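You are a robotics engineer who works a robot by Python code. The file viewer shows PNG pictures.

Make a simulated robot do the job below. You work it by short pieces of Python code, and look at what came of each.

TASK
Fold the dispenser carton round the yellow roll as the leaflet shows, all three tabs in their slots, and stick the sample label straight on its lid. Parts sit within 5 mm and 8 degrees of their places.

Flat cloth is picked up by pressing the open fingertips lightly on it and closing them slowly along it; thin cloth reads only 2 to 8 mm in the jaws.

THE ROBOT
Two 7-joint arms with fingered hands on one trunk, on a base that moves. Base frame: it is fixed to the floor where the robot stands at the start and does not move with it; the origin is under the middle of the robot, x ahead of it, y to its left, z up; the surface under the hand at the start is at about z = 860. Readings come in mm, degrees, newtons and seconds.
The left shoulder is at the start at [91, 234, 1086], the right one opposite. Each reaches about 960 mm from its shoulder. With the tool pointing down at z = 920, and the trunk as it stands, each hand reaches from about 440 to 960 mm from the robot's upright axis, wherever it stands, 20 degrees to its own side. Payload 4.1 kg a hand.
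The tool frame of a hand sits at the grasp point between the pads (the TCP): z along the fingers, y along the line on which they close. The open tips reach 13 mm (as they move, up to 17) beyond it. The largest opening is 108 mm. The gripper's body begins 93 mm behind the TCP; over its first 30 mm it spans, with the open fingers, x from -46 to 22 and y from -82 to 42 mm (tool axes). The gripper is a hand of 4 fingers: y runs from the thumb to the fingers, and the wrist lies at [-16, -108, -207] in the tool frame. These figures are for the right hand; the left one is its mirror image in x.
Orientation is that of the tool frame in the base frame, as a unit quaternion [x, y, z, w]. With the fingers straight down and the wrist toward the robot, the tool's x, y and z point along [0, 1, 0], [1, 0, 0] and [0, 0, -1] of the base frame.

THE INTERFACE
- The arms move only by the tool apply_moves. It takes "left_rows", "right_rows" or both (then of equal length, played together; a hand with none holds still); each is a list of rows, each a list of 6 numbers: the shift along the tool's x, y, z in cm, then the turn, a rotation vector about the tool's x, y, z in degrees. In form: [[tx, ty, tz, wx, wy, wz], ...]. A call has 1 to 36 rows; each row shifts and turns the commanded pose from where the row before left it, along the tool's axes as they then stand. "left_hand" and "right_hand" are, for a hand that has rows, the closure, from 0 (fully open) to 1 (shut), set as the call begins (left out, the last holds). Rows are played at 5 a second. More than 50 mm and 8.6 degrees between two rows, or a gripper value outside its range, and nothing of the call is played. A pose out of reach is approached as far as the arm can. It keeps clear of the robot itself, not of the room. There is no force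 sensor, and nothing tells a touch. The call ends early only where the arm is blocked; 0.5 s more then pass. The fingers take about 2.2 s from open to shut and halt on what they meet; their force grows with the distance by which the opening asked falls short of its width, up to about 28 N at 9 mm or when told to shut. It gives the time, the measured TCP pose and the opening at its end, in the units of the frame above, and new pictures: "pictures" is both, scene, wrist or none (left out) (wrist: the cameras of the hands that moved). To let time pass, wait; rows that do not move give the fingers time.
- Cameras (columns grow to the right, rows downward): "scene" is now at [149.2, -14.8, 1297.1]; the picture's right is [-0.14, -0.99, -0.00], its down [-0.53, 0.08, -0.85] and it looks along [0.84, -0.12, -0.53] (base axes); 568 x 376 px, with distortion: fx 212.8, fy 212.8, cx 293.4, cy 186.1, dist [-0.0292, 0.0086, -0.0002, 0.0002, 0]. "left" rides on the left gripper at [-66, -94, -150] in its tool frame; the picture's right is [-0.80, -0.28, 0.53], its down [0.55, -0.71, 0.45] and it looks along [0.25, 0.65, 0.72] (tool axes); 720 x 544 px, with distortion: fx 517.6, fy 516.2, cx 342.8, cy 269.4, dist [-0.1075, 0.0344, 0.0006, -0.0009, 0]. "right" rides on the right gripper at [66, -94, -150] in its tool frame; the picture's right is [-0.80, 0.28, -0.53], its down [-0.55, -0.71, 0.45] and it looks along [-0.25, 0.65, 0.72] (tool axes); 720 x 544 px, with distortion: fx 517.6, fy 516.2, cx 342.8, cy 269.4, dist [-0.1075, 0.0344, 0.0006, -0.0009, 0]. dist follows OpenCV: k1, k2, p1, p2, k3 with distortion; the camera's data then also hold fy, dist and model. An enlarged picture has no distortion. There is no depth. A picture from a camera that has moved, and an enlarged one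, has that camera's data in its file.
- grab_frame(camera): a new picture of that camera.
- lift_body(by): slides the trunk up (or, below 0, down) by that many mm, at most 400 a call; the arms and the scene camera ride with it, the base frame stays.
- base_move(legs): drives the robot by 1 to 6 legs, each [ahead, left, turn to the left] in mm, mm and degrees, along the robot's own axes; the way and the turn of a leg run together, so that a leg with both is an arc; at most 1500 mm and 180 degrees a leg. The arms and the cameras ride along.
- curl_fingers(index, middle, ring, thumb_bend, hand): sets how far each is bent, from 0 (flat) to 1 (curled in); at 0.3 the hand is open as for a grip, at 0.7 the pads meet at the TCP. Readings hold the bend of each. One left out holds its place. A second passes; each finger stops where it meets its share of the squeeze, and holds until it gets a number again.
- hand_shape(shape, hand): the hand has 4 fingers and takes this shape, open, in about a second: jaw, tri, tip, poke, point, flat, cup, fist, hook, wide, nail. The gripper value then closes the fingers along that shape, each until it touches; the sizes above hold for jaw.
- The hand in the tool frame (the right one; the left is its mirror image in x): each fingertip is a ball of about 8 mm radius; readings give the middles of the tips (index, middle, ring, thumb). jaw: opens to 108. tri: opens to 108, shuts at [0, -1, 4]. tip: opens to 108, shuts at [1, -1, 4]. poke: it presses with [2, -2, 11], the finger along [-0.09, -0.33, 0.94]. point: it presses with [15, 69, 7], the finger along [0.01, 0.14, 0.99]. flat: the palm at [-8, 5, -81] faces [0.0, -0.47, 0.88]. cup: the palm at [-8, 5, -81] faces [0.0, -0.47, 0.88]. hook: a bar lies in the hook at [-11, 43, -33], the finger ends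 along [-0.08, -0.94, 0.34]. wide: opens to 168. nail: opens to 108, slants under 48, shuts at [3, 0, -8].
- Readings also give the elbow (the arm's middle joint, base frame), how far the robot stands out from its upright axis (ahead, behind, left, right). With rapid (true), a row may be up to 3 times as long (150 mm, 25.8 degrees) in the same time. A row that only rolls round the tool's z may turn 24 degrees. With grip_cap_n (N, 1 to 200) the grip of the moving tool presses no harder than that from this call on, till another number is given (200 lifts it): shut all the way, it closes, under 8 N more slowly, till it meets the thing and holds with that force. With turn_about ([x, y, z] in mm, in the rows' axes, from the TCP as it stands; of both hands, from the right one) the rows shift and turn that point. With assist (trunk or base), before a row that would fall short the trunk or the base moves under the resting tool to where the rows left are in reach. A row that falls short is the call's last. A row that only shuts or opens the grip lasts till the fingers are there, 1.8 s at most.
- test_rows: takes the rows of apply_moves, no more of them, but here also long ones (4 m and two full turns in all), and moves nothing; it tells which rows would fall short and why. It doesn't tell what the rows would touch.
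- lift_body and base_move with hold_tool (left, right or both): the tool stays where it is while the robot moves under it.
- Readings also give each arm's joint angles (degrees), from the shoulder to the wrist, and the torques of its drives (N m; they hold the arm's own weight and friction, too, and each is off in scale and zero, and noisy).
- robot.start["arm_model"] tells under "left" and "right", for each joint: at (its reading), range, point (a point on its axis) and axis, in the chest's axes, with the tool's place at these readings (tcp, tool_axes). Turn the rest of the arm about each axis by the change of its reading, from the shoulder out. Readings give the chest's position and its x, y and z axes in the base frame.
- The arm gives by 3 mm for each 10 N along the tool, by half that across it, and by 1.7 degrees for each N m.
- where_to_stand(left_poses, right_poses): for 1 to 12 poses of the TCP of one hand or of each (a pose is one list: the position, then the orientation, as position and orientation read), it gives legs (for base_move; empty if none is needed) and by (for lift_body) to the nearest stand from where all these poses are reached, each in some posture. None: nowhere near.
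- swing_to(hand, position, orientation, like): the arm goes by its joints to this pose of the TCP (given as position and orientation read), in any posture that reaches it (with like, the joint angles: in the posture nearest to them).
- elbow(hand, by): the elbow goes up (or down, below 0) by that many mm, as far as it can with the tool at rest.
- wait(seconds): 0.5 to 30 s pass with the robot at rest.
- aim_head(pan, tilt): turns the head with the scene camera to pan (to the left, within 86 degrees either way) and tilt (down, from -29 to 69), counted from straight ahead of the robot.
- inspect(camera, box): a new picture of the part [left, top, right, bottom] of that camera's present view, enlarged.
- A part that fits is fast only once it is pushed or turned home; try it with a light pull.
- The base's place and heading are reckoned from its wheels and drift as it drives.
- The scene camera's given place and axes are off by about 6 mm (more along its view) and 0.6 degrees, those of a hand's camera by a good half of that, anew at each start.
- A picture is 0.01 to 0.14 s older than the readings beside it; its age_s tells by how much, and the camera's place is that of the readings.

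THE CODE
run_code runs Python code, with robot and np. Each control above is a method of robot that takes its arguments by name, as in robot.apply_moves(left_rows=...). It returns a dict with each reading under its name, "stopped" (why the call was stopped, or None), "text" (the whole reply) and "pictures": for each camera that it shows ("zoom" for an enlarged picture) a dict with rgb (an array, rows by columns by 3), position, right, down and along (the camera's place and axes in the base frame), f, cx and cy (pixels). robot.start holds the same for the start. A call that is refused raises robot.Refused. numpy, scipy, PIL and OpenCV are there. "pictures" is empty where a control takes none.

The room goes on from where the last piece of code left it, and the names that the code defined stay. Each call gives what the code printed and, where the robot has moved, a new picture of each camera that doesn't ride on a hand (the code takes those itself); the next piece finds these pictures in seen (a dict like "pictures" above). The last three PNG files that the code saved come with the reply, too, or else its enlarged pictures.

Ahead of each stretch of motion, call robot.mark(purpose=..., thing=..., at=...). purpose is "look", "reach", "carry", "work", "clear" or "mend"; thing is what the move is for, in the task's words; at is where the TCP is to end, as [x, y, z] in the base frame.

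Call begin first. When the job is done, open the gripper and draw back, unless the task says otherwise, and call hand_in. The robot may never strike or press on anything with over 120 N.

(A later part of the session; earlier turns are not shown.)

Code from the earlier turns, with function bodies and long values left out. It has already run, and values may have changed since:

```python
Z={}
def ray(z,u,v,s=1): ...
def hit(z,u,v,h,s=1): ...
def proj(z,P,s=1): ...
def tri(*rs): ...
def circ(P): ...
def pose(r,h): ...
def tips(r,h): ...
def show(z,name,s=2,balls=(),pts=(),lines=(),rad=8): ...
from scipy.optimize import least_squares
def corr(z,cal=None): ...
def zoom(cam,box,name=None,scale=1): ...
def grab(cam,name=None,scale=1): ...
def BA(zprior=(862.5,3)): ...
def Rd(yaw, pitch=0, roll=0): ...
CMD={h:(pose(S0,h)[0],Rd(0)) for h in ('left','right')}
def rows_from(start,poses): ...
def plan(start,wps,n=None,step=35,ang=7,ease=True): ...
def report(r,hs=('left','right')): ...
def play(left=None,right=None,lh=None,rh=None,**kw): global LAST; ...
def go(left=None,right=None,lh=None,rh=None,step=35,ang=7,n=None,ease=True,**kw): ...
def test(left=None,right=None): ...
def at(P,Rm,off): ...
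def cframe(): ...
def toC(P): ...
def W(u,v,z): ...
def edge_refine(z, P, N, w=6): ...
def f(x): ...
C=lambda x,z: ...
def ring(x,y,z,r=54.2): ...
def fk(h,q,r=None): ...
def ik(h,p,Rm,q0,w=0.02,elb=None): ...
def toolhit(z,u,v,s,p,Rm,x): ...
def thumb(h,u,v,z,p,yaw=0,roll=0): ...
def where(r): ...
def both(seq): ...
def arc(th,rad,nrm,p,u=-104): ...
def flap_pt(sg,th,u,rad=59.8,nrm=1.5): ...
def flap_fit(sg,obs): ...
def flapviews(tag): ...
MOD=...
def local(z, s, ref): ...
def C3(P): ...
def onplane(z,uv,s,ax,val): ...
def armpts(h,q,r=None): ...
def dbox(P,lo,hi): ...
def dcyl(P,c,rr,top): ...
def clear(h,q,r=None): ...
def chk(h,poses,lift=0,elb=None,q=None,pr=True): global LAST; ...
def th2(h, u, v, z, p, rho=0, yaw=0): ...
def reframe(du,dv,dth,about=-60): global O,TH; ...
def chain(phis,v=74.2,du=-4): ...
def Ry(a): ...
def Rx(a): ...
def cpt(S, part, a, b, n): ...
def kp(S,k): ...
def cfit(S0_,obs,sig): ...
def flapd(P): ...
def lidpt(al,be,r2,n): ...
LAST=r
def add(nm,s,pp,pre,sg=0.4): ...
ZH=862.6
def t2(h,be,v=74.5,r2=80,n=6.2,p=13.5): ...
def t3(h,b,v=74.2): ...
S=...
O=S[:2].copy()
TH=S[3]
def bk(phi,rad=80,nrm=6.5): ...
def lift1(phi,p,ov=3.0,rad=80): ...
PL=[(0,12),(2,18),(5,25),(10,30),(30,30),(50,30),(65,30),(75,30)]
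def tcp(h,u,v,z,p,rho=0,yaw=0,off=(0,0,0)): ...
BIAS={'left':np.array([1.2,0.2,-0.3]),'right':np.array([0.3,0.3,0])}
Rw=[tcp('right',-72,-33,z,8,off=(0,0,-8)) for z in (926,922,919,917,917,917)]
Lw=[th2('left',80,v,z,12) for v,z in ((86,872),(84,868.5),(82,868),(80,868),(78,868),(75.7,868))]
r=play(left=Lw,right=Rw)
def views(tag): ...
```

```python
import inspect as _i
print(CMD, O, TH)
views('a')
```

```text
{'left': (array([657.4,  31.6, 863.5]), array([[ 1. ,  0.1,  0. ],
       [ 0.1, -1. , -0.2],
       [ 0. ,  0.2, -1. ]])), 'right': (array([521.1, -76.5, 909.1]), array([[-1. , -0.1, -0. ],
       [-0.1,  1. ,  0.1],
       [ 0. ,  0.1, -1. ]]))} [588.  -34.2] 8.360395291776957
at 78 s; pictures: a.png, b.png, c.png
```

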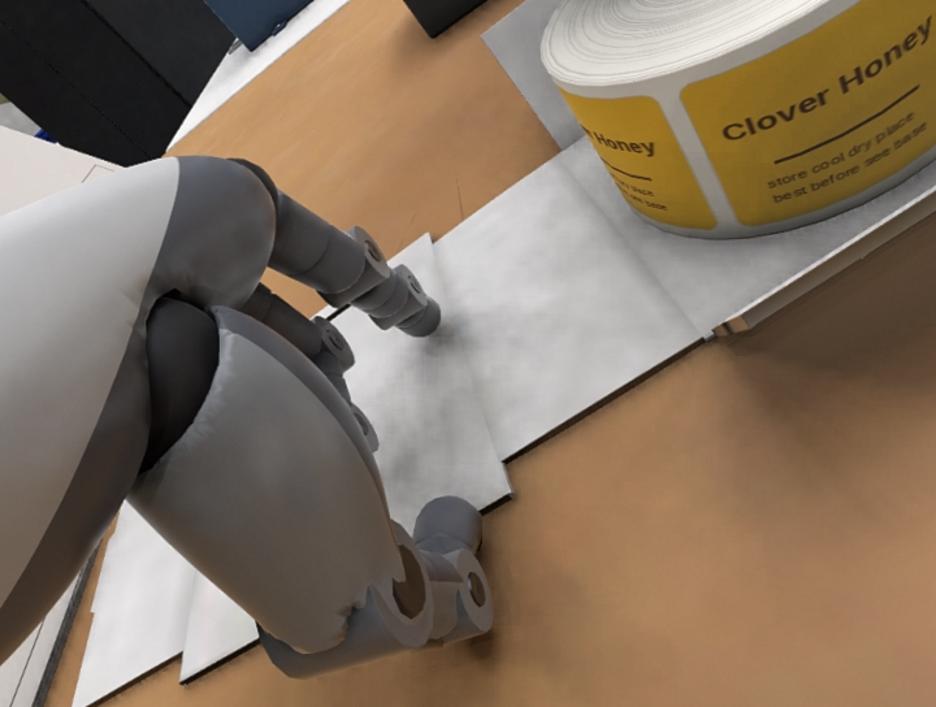

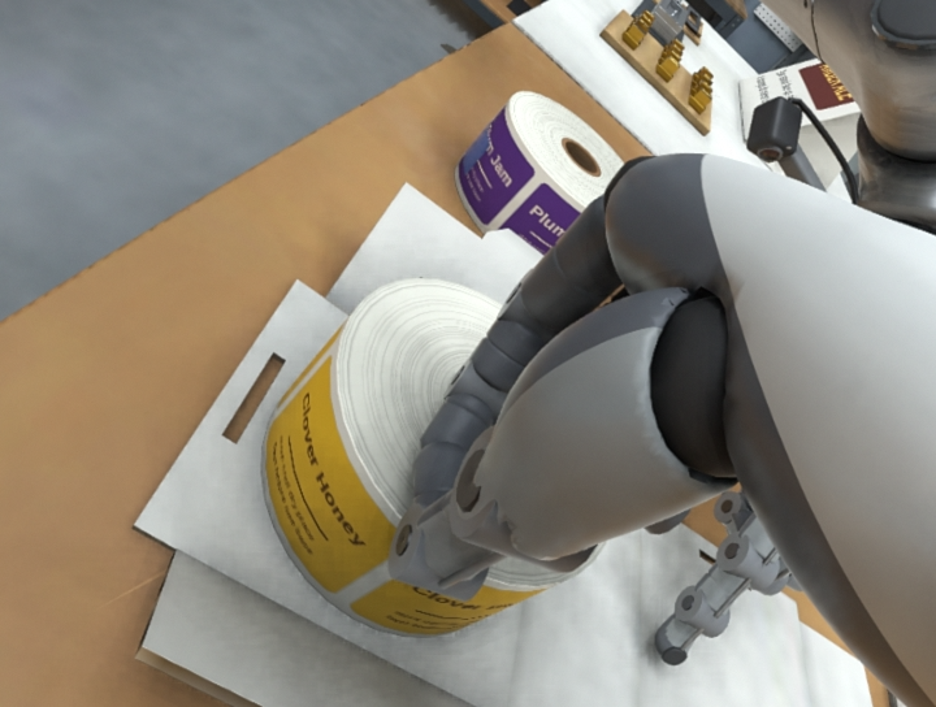

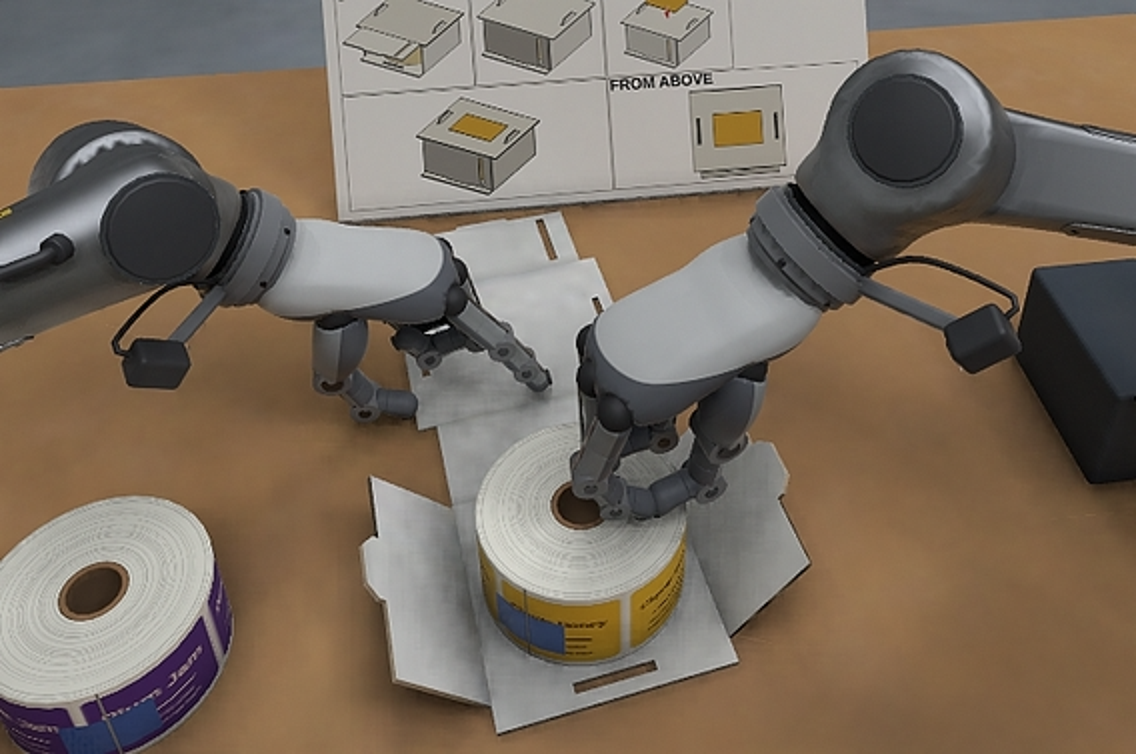

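```python
robot.mark(purpose='work',thing='back flap with lid of the carton',at=list(lift1(10,30,4)[0]))
PL=[(0,12),(0.5,15),(1.5,18),(3,21.5),(5,25),(7.5,28),(10,30)]
r=play(left=[lift1(a,p,4.0) for a,p in PL]);where(r);views('a')
```

```text
t 79.8 stopped None
left [655.2  30.6 883.1] err [-0.3 -0.7  0.1] rot [-0.2  0.1  0.3] open 66.9 q [48, 42, -45, 95, 107, -45, -48] elbow [369.0, 439.0, 1014.0]
left thumb [75.9 76.2] 880.5 idx [67.   0.2] 910.9 [-0.1, -20.2, -8.8] [-8.6, 60.8, 3.2] [19.45, 7.81, 13.9, 3.39, 0.02, 0.6, 0.28]
right thumb [-74.8 -39.1] 925.1 idx [-75.7 -27.5] 926.0 [2.8, -6.7, -9.9] [3.7, 4.9, -9.1] [16.55, 8.97, 2.53, 0.74, -1.06, 0.5, 0.31]
at 80 s; pictures: scene, a.png, b.png, c.png
```

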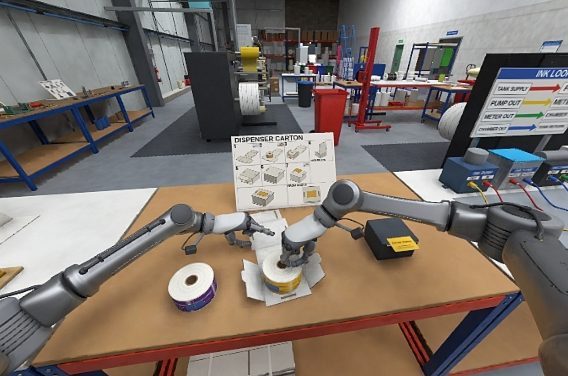

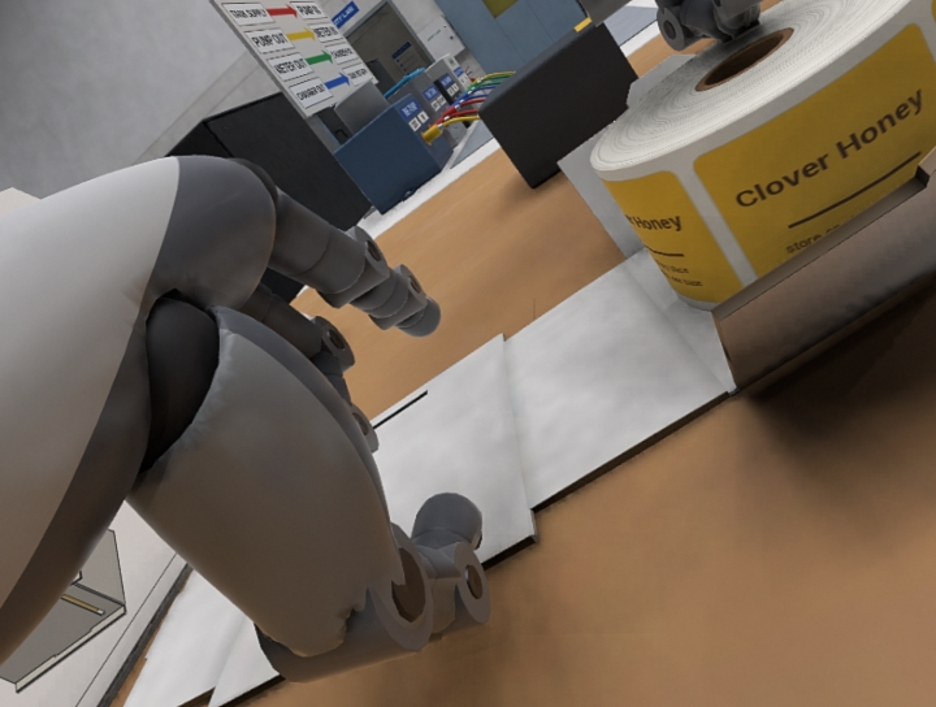

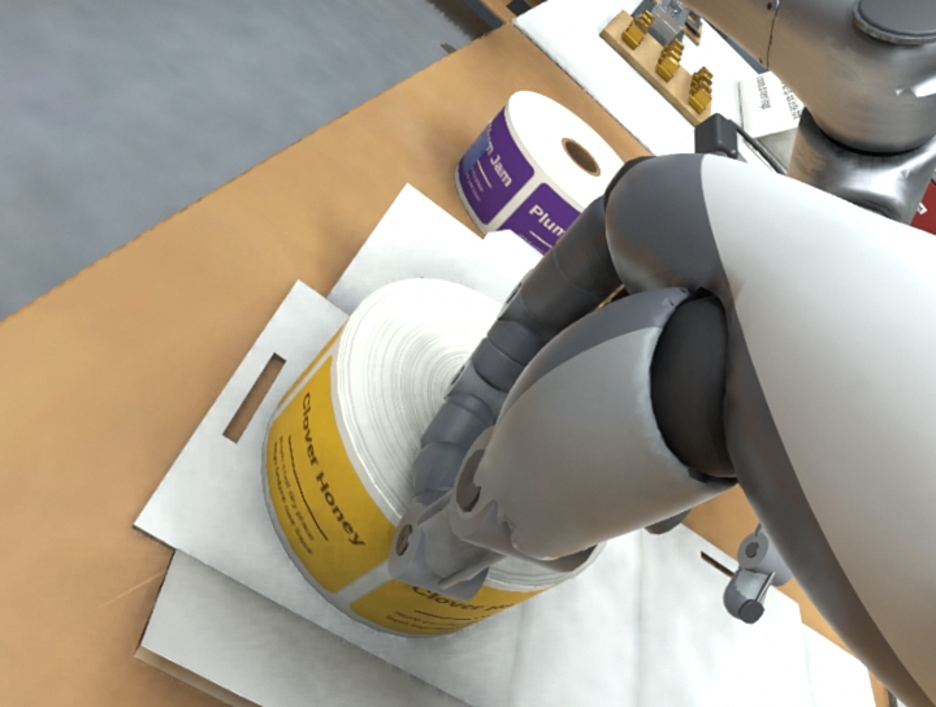

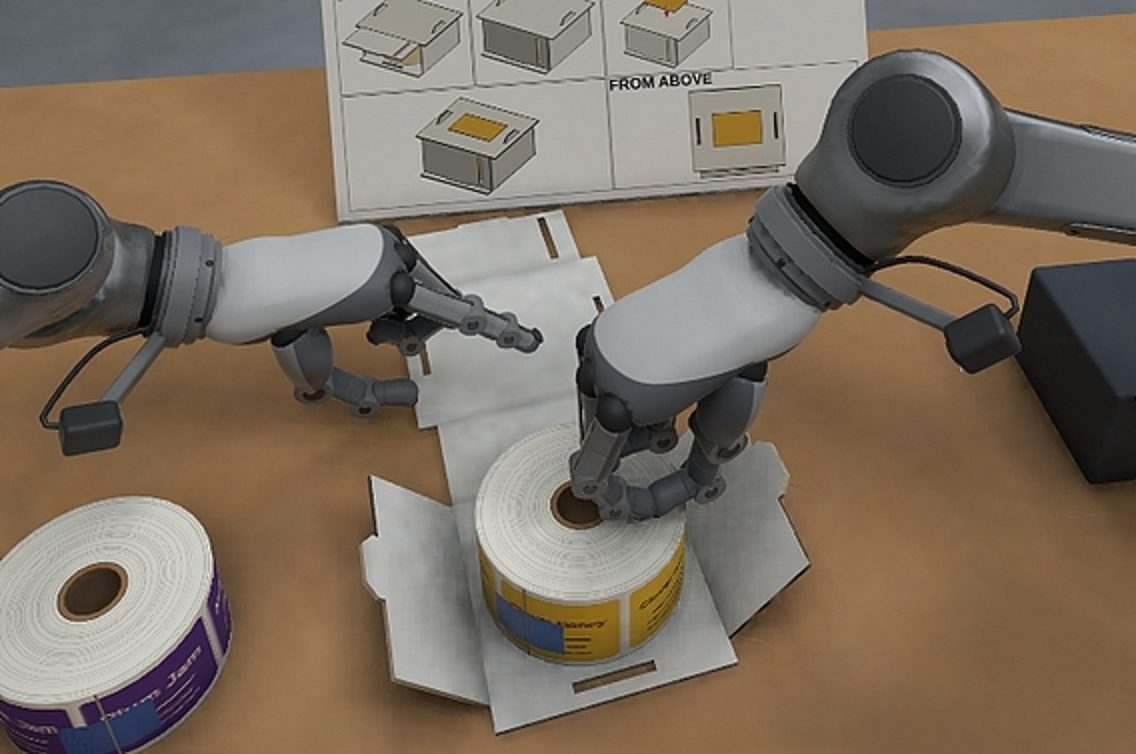

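```python
print(LAST['text'][:900])
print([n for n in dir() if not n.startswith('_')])
Z['f']=zoom('scene',[245,185,305,235],'a.png',2)
```

```text
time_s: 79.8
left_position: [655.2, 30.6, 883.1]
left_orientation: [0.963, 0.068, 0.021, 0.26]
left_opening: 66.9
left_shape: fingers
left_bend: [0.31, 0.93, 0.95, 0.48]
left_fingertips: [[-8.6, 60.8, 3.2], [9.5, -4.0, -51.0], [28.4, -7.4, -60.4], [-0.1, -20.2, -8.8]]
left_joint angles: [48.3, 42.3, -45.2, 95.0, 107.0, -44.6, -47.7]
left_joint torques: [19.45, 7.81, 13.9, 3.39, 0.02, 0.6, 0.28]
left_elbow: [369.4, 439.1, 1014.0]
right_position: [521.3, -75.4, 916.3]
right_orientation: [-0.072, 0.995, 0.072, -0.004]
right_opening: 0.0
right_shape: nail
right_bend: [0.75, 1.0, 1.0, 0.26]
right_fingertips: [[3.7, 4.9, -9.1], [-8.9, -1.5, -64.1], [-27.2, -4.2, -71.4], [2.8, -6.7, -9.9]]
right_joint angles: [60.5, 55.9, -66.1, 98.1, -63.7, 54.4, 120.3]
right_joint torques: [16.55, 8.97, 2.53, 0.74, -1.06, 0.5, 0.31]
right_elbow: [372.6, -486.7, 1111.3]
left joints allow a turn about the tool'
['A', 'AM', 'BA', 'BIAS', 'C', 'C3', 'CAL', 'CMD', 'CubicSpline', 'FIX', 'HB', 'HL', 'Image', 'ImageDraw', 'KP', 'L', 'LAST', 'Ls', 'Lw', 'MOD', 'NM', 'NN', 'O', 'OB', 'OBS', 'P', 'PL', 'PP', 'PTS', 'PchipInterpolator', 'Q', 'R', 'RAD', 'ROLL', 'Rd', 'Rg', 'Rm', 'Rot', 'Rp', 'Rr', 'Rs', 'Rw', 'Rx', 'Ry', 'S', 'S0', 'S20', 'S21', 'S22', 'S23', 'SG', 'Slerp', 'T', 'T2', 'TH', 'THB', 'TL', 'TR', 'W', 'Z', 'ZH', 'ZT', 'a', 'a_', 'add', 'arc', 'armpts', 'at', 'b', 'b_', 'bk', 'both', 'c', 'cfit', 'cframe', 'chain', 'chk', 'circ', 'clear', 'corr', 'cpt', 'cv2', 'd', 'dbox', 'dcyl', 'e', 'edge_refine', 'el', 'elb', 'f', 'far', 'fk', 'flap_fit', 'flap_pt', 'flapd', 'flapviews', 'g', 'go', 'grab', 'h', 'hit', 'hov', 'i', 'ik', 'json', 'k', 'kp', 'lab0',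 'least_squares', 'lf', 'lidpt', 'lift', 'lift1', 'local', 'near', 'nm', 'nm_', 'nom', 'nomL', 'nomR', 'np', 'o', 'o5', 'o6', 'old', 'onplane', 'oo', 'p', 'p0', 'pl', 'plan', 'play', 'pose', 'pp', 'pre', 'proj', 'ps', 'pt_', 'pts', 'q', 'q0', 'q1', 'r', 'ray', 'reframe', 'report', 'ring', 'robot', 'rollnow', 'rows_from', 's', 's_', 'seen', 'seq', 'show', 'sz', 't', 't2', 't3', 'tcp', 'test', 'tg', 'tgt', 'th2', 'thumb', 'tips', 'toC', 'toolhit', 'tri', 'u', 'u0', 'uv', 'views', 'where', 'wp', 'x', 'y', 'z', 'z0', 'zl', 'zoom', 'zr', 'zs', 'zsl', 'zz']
at 80 s; pictures: a.png
```

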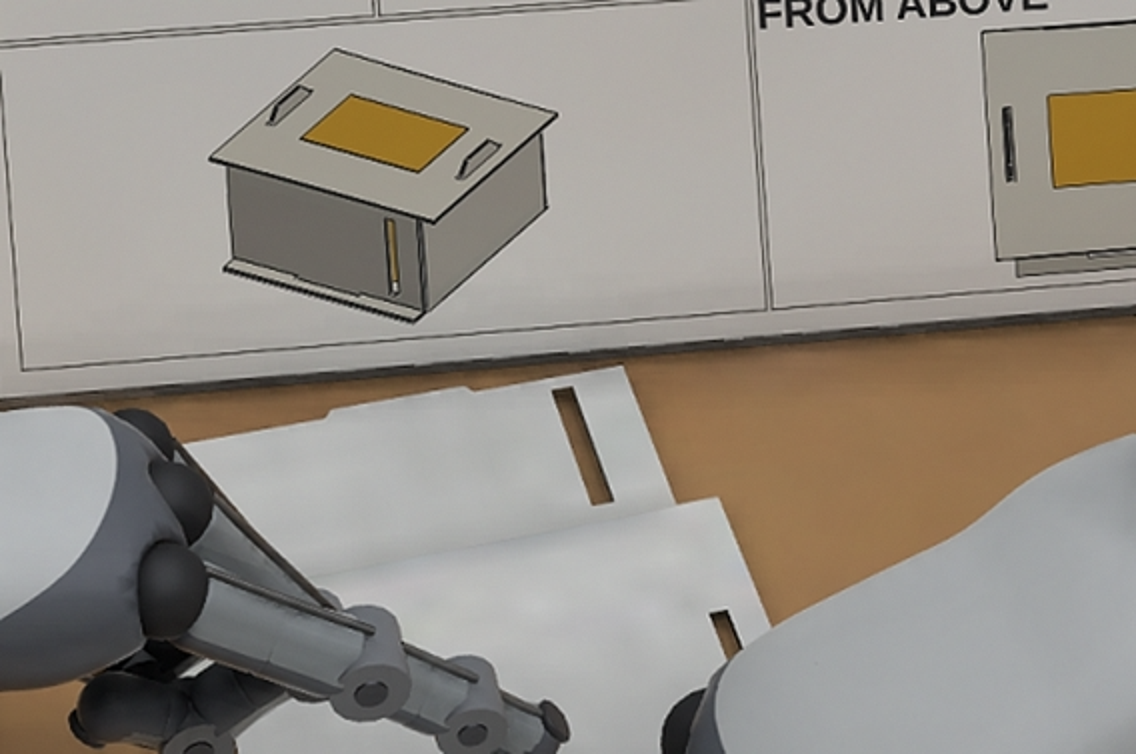

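```python
zoom('right',[530,400,630,490],'a.png',1.5);zoom('left',[270,170,370,280],'b.png',1.5);zoom('scene',[243,208,283,230],'c.png',2)
```

```text
at 80 s; pictures: a.png, b.png, c.png
```

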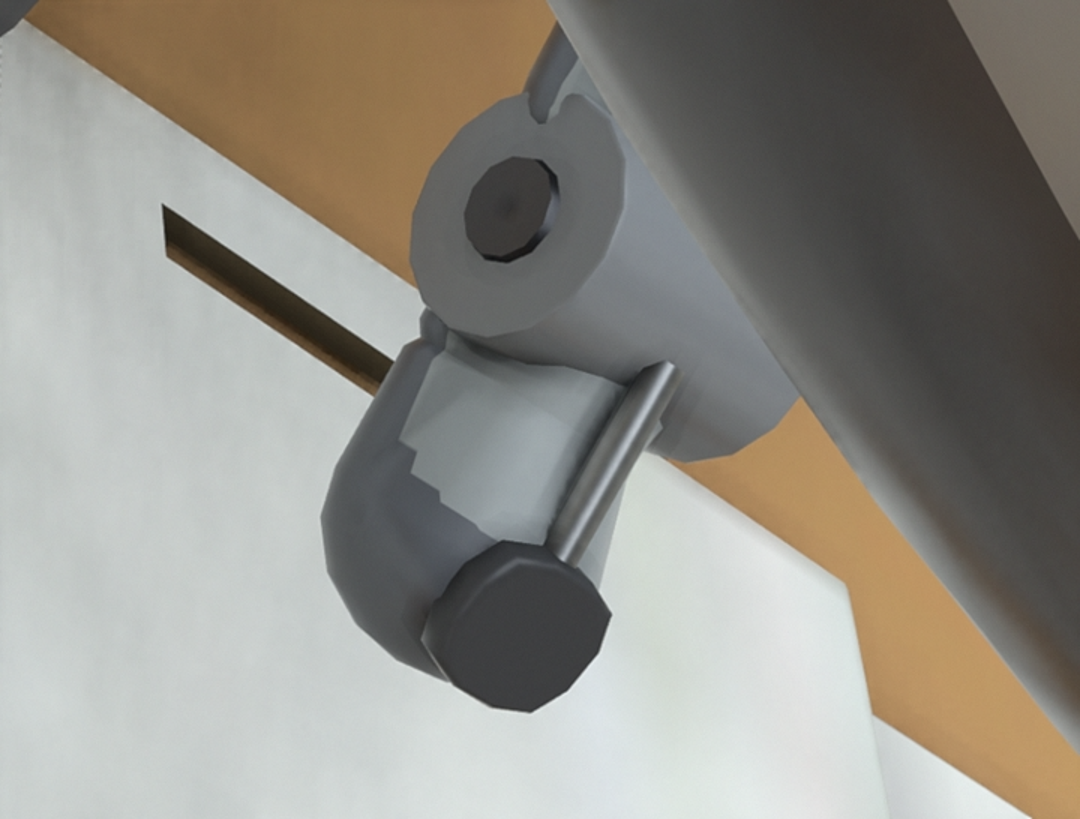

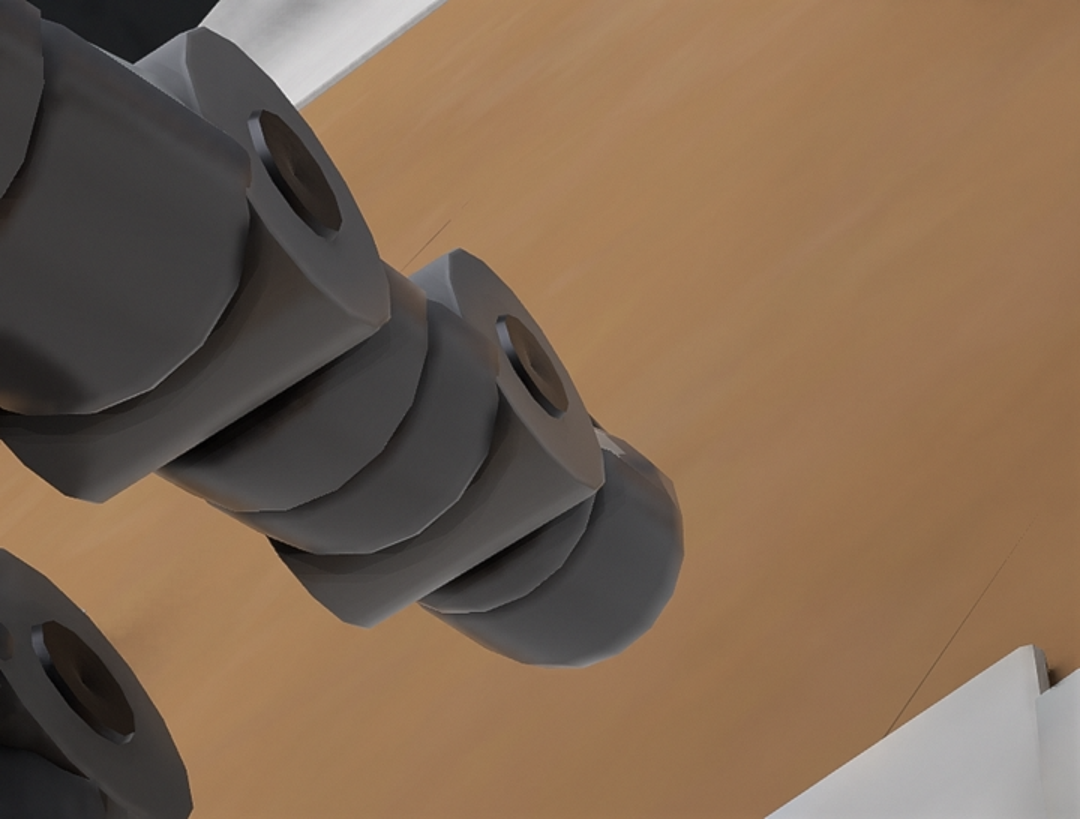

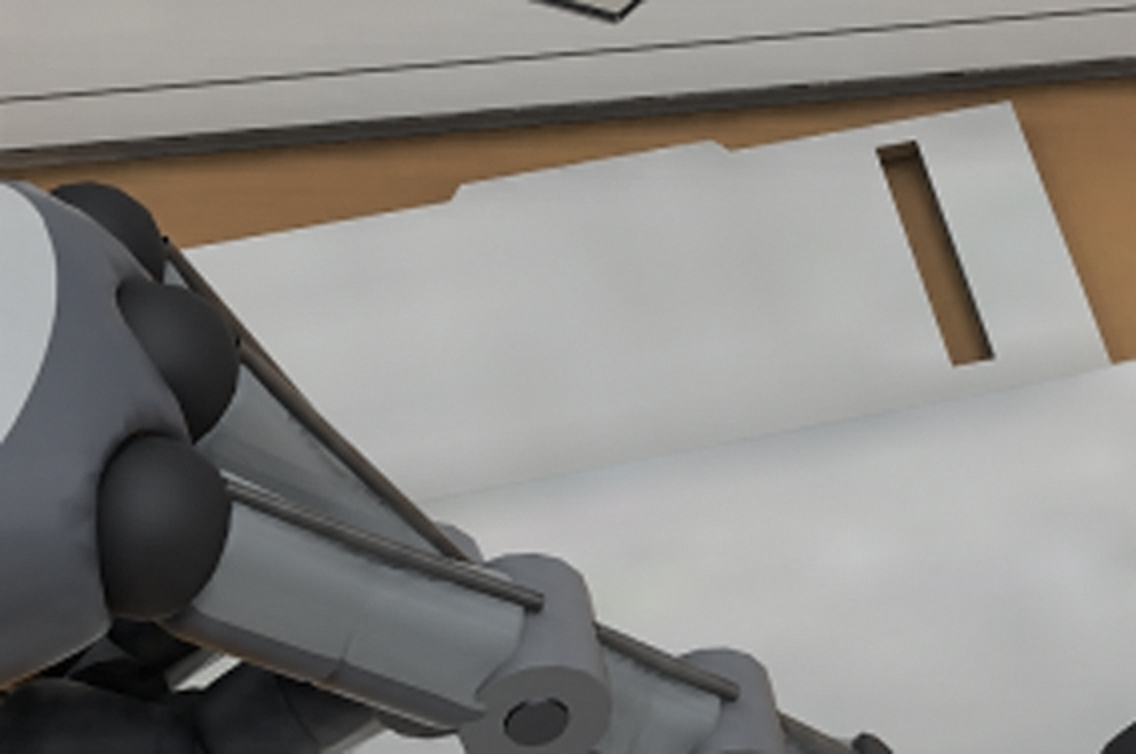

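```python
z=zoom('right',[530,400,630,490]);zc=corr(z);T=tips(LAST,'left');p,Rm=pose(LAST,'left')
show(zc,'a.png',1.5,balls=[T[0]])
px=np.array([(516,546),(545,548),(578,568),(610,612),(600,645),(568,688),(532,711),(493,707),(462,686),(437,655),(436,630),(455,595),(480,563)],float)
rs=[ray(zc,*q,1.5) for q in px]
def f(x):
    c=T[0]+Rm@np.array([x[4],x[0],x[1]]);n=Rm@np.array([0,np.cos(x[2]),np.sin(x[2])]);out=[]
    for o,d in rs:
        P=o+d*((c-o)@n)/(d@n);out.append(np.linalg.norm(P-c)-x[3])
    return np.r_[np.array(out)/0.2,x[4]/0.7]
for a0 in (0.2,0.8,1.3):
    s=least_squares(f,[6,5,a0,5,0]);print(s.x,np.degrees(s.x[2]),s.cost)
print('view dir in tool',Rm.T@rs[0][1], 'dist',np.linalg.norm(T[0]-zc['position']))
z2=corr(zoom('scene',[243,208,283,235]));show(z2,'b.png',2,balls=[T[0],T[3]])
z3=corr(zoom('left',[270,170,370,280]));show(z3,'c.png',1.5,balls=[T[0]])
```

```text
[ 5.8 -0.7 -0.1  5.1 -0. ] -5.485000880015141 9.480837630403485
[ 5.8 -0.7 -0.1  5.1 -0. ] -5.484934508099023 9.480837630870736
[10.7  2.3  1.3 10.5 -5.3] 74.39812896166367 11185936.885114932
view dir in tool [ 0.7 -0.7  0.2] dist 284.91604137871155
at 80 s; pictures: a.png, b.png, c.png
```

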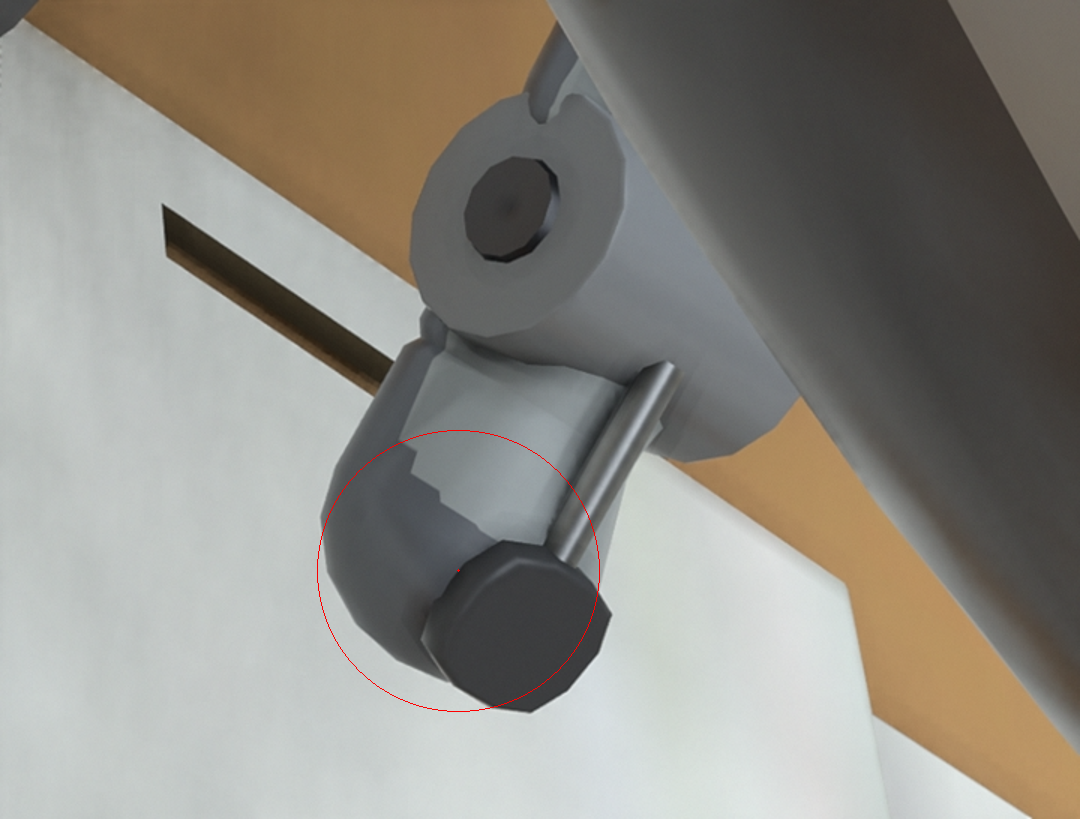

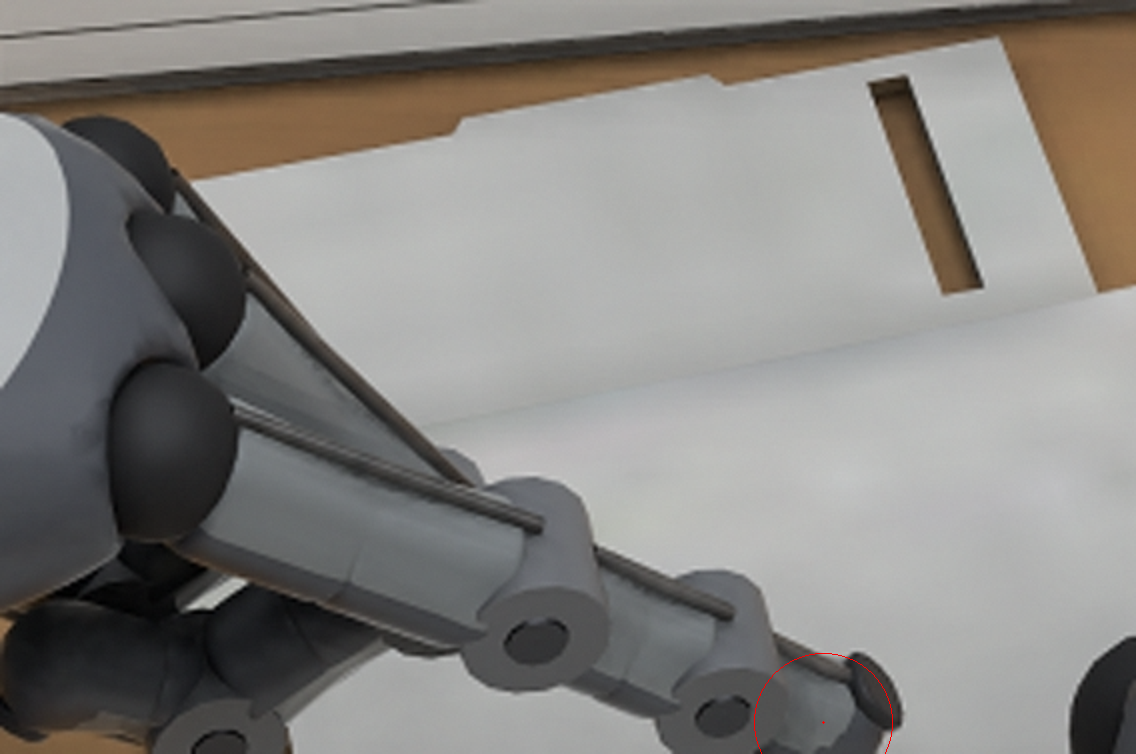

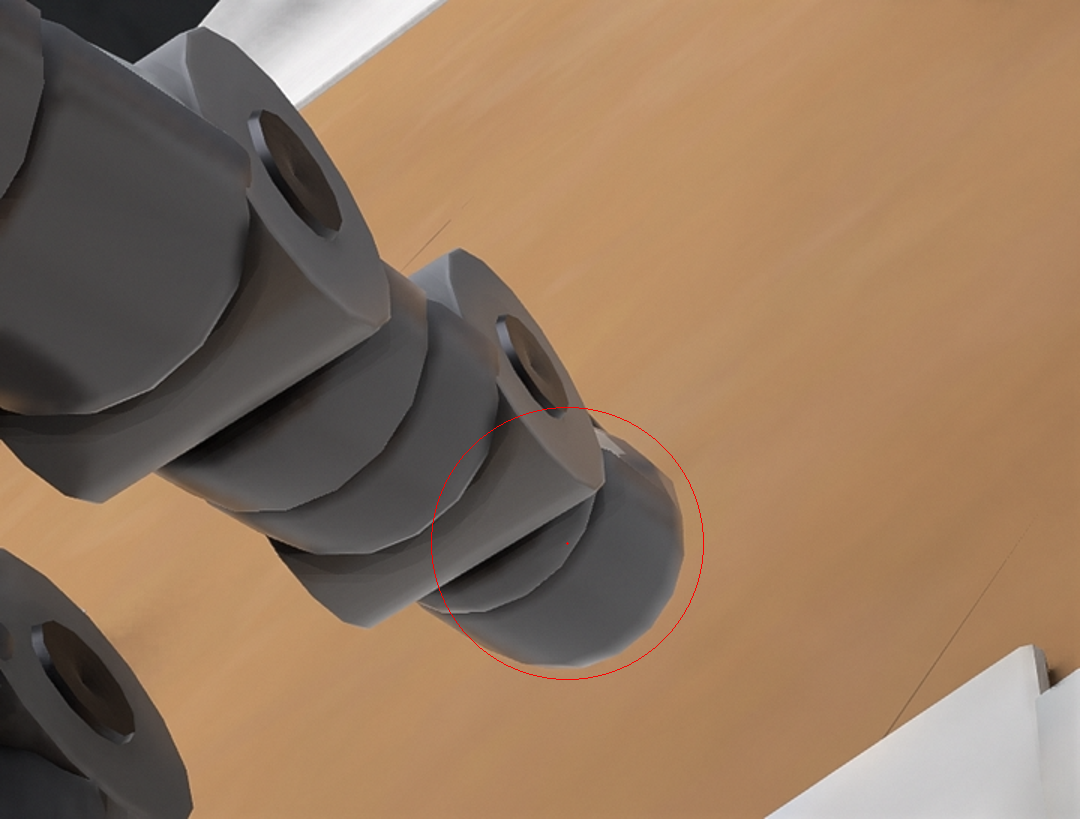

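```python
z=corr(zoom('scene',[243,208,283,235],'a.png',2))
for nm_,px in dict(FR=(999,38),tabR=(709,75),tabL=(460,118),edgeL=(200,179),lidFR=(1134,287),shoulderR=(1098,292)).items():
    P=hit(z,*px,863.8,2);print(nm_,P,toC(P))
for px in [(10,101),(300,72),(600,45),(900,19)]:
    P=hit(z,*px,861.4,2);print('foot',P,toC(P))
IDX=np.array([-8.6,60.8,3.2])
def ix(u,v,z,p,rho=0,yaw=0): return tcp('left',u,v,z,p,rho,yaw,IDX)
chk('left',[ix(150,20,900,15,10),ix(252,32,890,0,20),ix(250,32,869,0,20),ix(240,32,895,0,0),ix(200,32,980,0,0),ix(100,32,1060,0,0),ix(20,20,1080,0,0),ix(20,0,1000,10,0),ix(-30,-10,970,20,0),ix(-30,-10,935,20,0)])
```

```text
FR [839.2 -60.7 863.8] [244.7 -62.8]
tabR [836.7 -17.9 863.8] [248.4 -20.1]
tabL [831.9  18.2 863.8] [249.   16.4]
edgeL [823.4  55.1 863.8] [245.9  54.1]
lidFR [780.7 -74.1 863.8] [184.9 -67.5]
shoulderR [780.4 -69.  863.8] [185.3 -62.4]
foot [848.4  83.1 861.4] [274.7  78.2]
foot [849.1  41.4 861.4] [269.3  36.8]
foot [849.2  -2.4 861.4] [263.   -6.5]
foot [849.  -46.8 861.4] [256.4 -50.4]
left [734.  68. 889.] [ 59.  41. -52.  83.  97. -50. -48.] 0.0 elb 1066 [(77, 'cam', 'purple'), (109, 'hand', 'table')]
left [830.  95. 896.] [ 70.  33. -59.  64.  87. -52. -51.] 0.0 elb 1108 [(33, 'hand', 'leaflet'), (114, 'hand', 'table')]
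left [828.  95. 875.] [ 69.  32. -59.  63.  87. -51. -52.] 0.0 elb 1097 [(29, 'hand', 'leaflet'), (93, 'hand', 'table')]
left [819.  94. 898.] [ 81.  16. -42.  21.  91. -76. -69.] 4.3 elb 1148 [(11, 'hand', 'leaflet'), (88, 'housing', 'leaflet')]
left [780.  88. 984.] [ 75.  29. -42.  58.  91. -81. -45.] 0.0 elb 1135 [(68, 'hand', 'leaflet'), (142, 'housing', 'leaflet')]
left [ 681.   73. 1064.] [ 71.  40. -39.  90.  93. -83. -22.] 0.0 elb 1138 [(204, 'hand', 'leaflet'), (209, 'elbow', 'purple')]
left [ 603.   50. 1084.] [ 69.  43. -37. 108.  93. -83.  -7.] 0.0 elb 1135 [(211, 'elbow', 'table'), (222, 'elbow', 'purple')]
left [606.  30. 993.] [ 56.  41. -38. 110.  86. -70. -14.] 0.0 elb 1052 [(128, 'elbow', 'table'), (162, 'elbow', 'purple')]
left [559.  10. 953.] [ 43.  40. -36. 120.  80. -61. -14.] 0.0 elb 988 [(72, 'elbow', 'table'), (118, 'forearm', 'purple')]
left [559.  10. 918.] [ 41.  39. -38. 118.  78. -59. -17.] 0.0 elb 971 [(61, 'elbow', 'table'), (84, 'hand', 'purple')]
at 80 s; pictures: a.png
```

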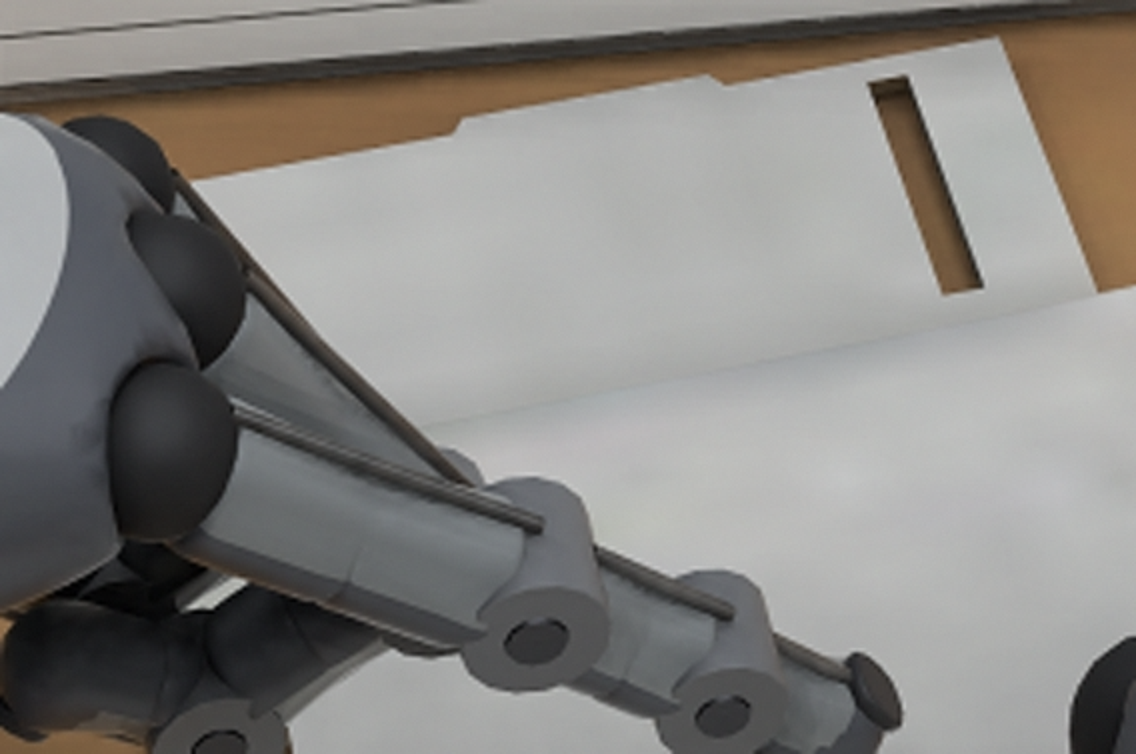

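```python
tg=ix(247,33,868.4,0,30)
robot.mark(purpose='mend',thing='far edge of the carton, to lift the back with its lid',at=list(tg[0]))
wp=[ix(150,22,908,16,14),ix(235,33,892,3,27),ix(254.5,33,880,0,30),ix(254.5,33,872,0,30)]
chk('left',wp+[tg,ix(245,33,880,0,12),ix(232,33,900,0,8)])
r=go(left=wp,step=30,ang=6);where(r);views('a')
```

```text
left [735.  70. 897.] [ 58.  42. -51.  87.  94. -47. -48.] 0.0 elb 1063 [(73, 'cam', 'purple'), (110, 'cam', 'table')]
left [813.  94. 896.] [ 65.  38. -58.  77.  78. -46. -46.] 0.0 elb 1085 [(64, 'hand', 'leaflet'), (108, 'cam', 'purple')]
left [831.  96. 887.] [ 65.  36. -60.  74.  73. -44. -45.] 0.0 elb 1083 [(47, 'hand', 'leaflet'), (95, 'hand', 'table')]
left [831.  96. 879.] [ 65.  35. -60.  74.  73. -44. -45.] 0.0 elb 1079 [(45, 'hand', 'leaflet'), (87, 'hand', 'table')]
left [823.  95. 876.] [ 64.  36. -60.  76.  72. -43. -43.] 0.0 elb 1075 [(52, 'hand', 'leaflet'), (83, 'hand', 'table')]
left [823.  95. 885.] [ 71.  28. -52.  53.  91. -62. -56.] 0.0 elb 1103 [(22, 'hand', 'leaflet'), (103, 'housing', 'leaflet')]
left [811.  93. 905.] [ 72.  29. -52.  54.  93. -66. -54.] 0.0 elb 1115 [(32, 'hand', 'leaflet'), (107, 'housing', 'leaflet')]
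t 82.1 stopped None
left [830.2  94.4 879.6] err [-0.5 -1.9  0.2] rot [ 0.  -0.3  0.1] open 66.8 q [65, 36, -61, 75, 73, -43, -44] elbow [431.0, 374.0, 1085.0]
left thumb [254.3 111.7] 887.5 idx [252.4  31.2] 872.5 [0.4, -19.7, -8.8] [-8.6, 60.8, 3.2] [23.37, 9.46, 13.79, 1.41, -1.05, 0.98, 0.17]
right thumb [-74.8 -39. ] 925.2 idx [-75.7 -27.4] 926.1 [2.8, -6.7, -9.9] [3.7, 4.9, -9.1] [15.92, 9.09, 2.88, 0.61, -0.96, 0.48, 0.18]
at 82 s; pictures: scene, a.png, b.png, c.png
```

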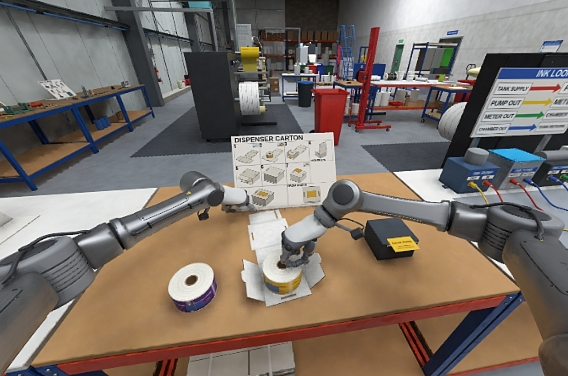

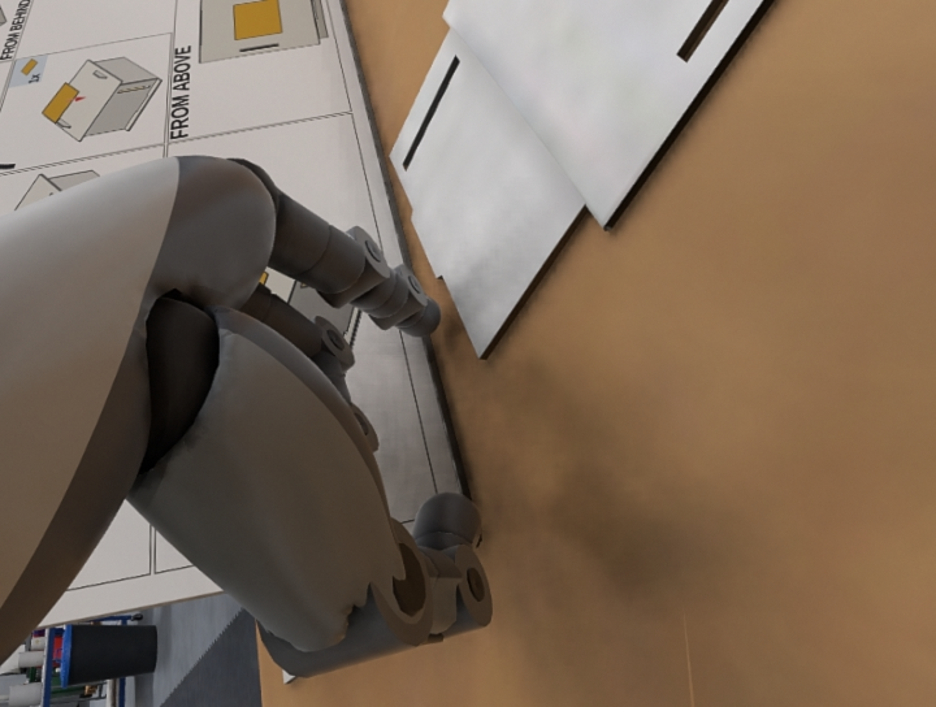

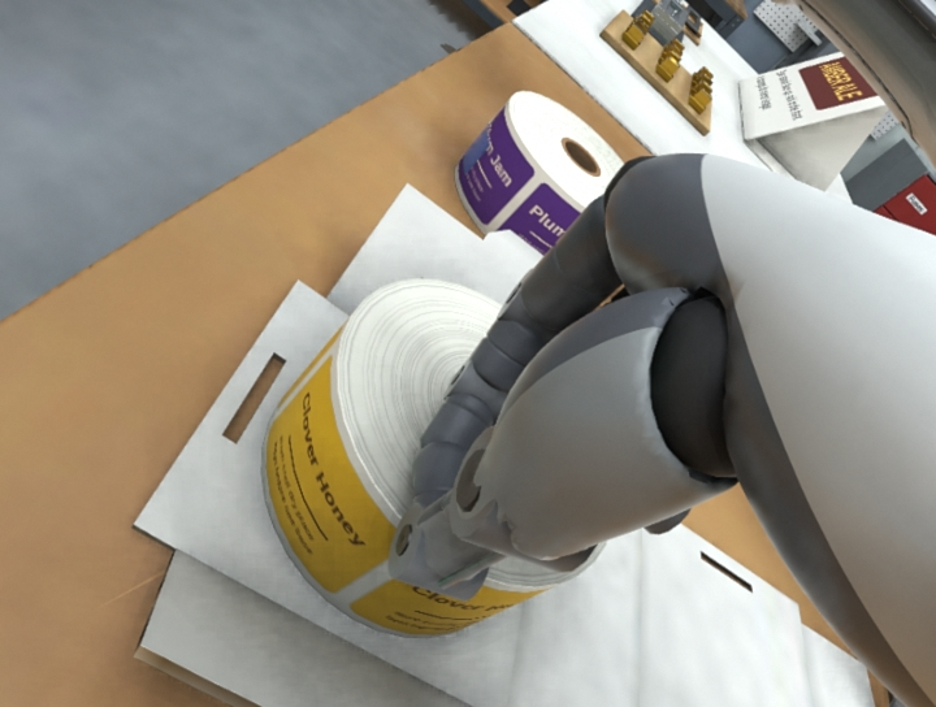

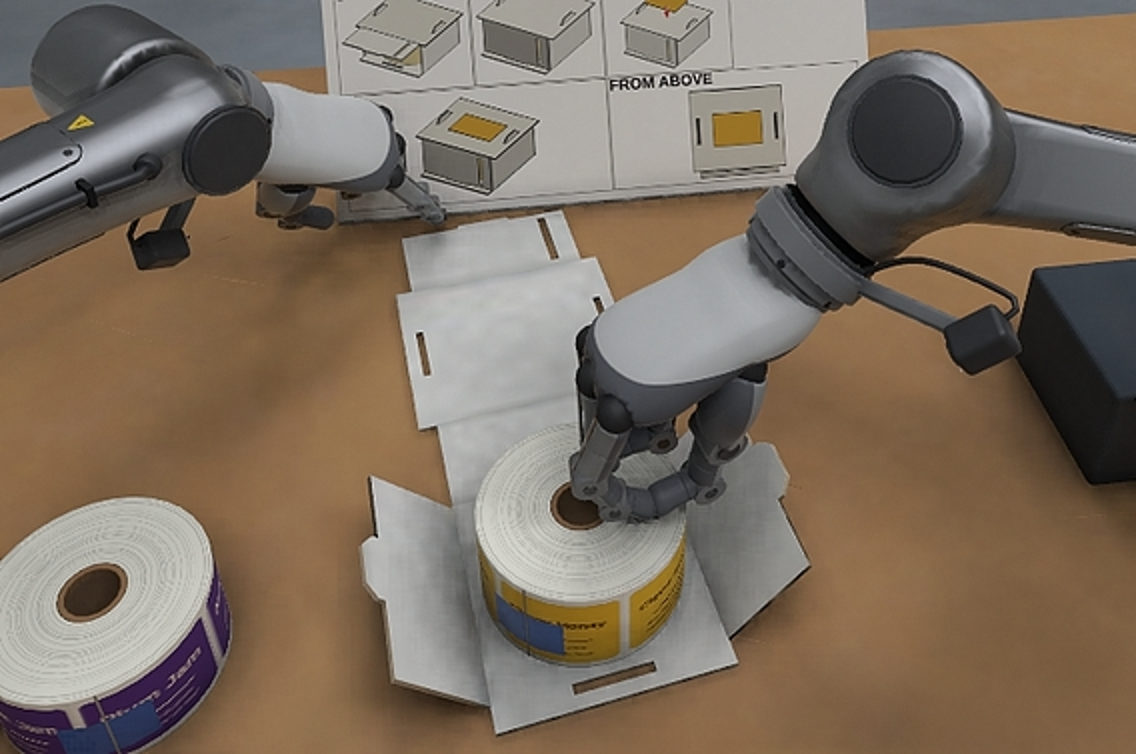

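```python
z=zoom('left',[280,150,440,300]);zc=corr(z);T=tips(LAST,'left')
show(zc,'a.png',1.5,balls=[T[0]],lines=[[W(245,v,863.8) for v in(61,18)]+[W(248,17,863.8),W(248,-17,863.8)],[W(245,61,863.8),W(200,61,863.8)]])
print(toC(T[0]),T[0])
```

```text
[252.4  31.2] [833.2  33.4 872.5]
at 82 s; pictures: a.png
```

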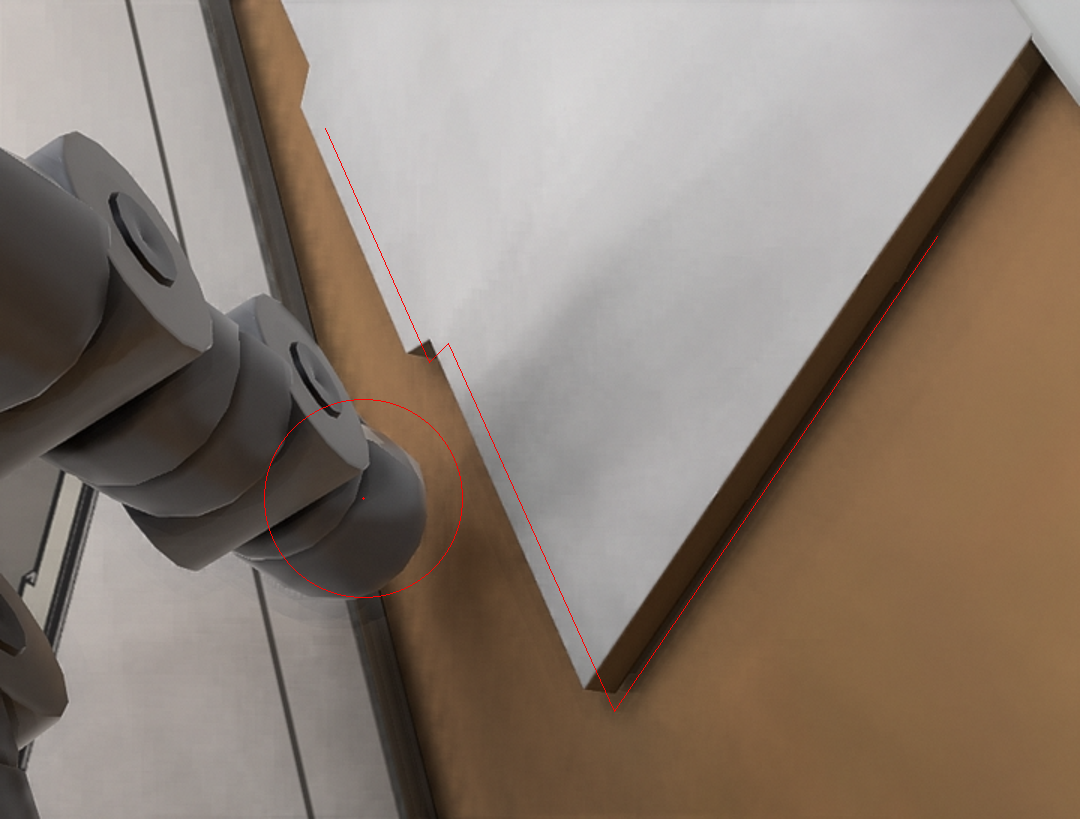

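```python
r=play(left=[ix(254,33,868.9,0,30),ix(250.5,33,868.7,0,30),ix(246.5,33,868.7,0,30),ix(246.5,33,868.7,0,30)]);where(r)
z=zoom('left',[280,150,440,300]);zc=corr(z);T=tips(LAST,'left')
show(zc,'a.png',1.5,balls=[T[0]],lines=[[W(246,v,863.8) for v in(59,17)]+[W(249,16,863.8),W(249,-19,863.8)],[W(246,59,863.8),W(200,59.3,863.8)]])
grab('right','b.png',1.3);print(r['left_bend'])
```

```text
t 83.4 stopped None
left [823.3  93.5 877.1] err [ 0.5 -1.6  1. ] rot [-0.2 -0.  -0.1] open 61.7 q [64, 37, -61, 78, 71, -43, -42] elbow [427.0, 375.0, 1079.0]
left thumb [247.3 111.8] 884.8 idx [247.8  36. ] 868.3 [0.4, -19.7, -8.8] [-7.6, 56.1, 6.0] [21.48, 8.16, 12.51, 1.14, -0.74, 0.4, 0.18]
right thumb [-74.8 -39. ] 925.1 idx [-75.7 -27.4] 926.0 [2.8, -6.7, -9.9] [3.7, 4.9, -9.1] [16.25, 9.04, 2.38, 0.06, -0.99, 0.47, 0.13]
[0.33, 0.93, 0.95, 0.48]
at 83 s; pictures: scene, a.png, b.png
```

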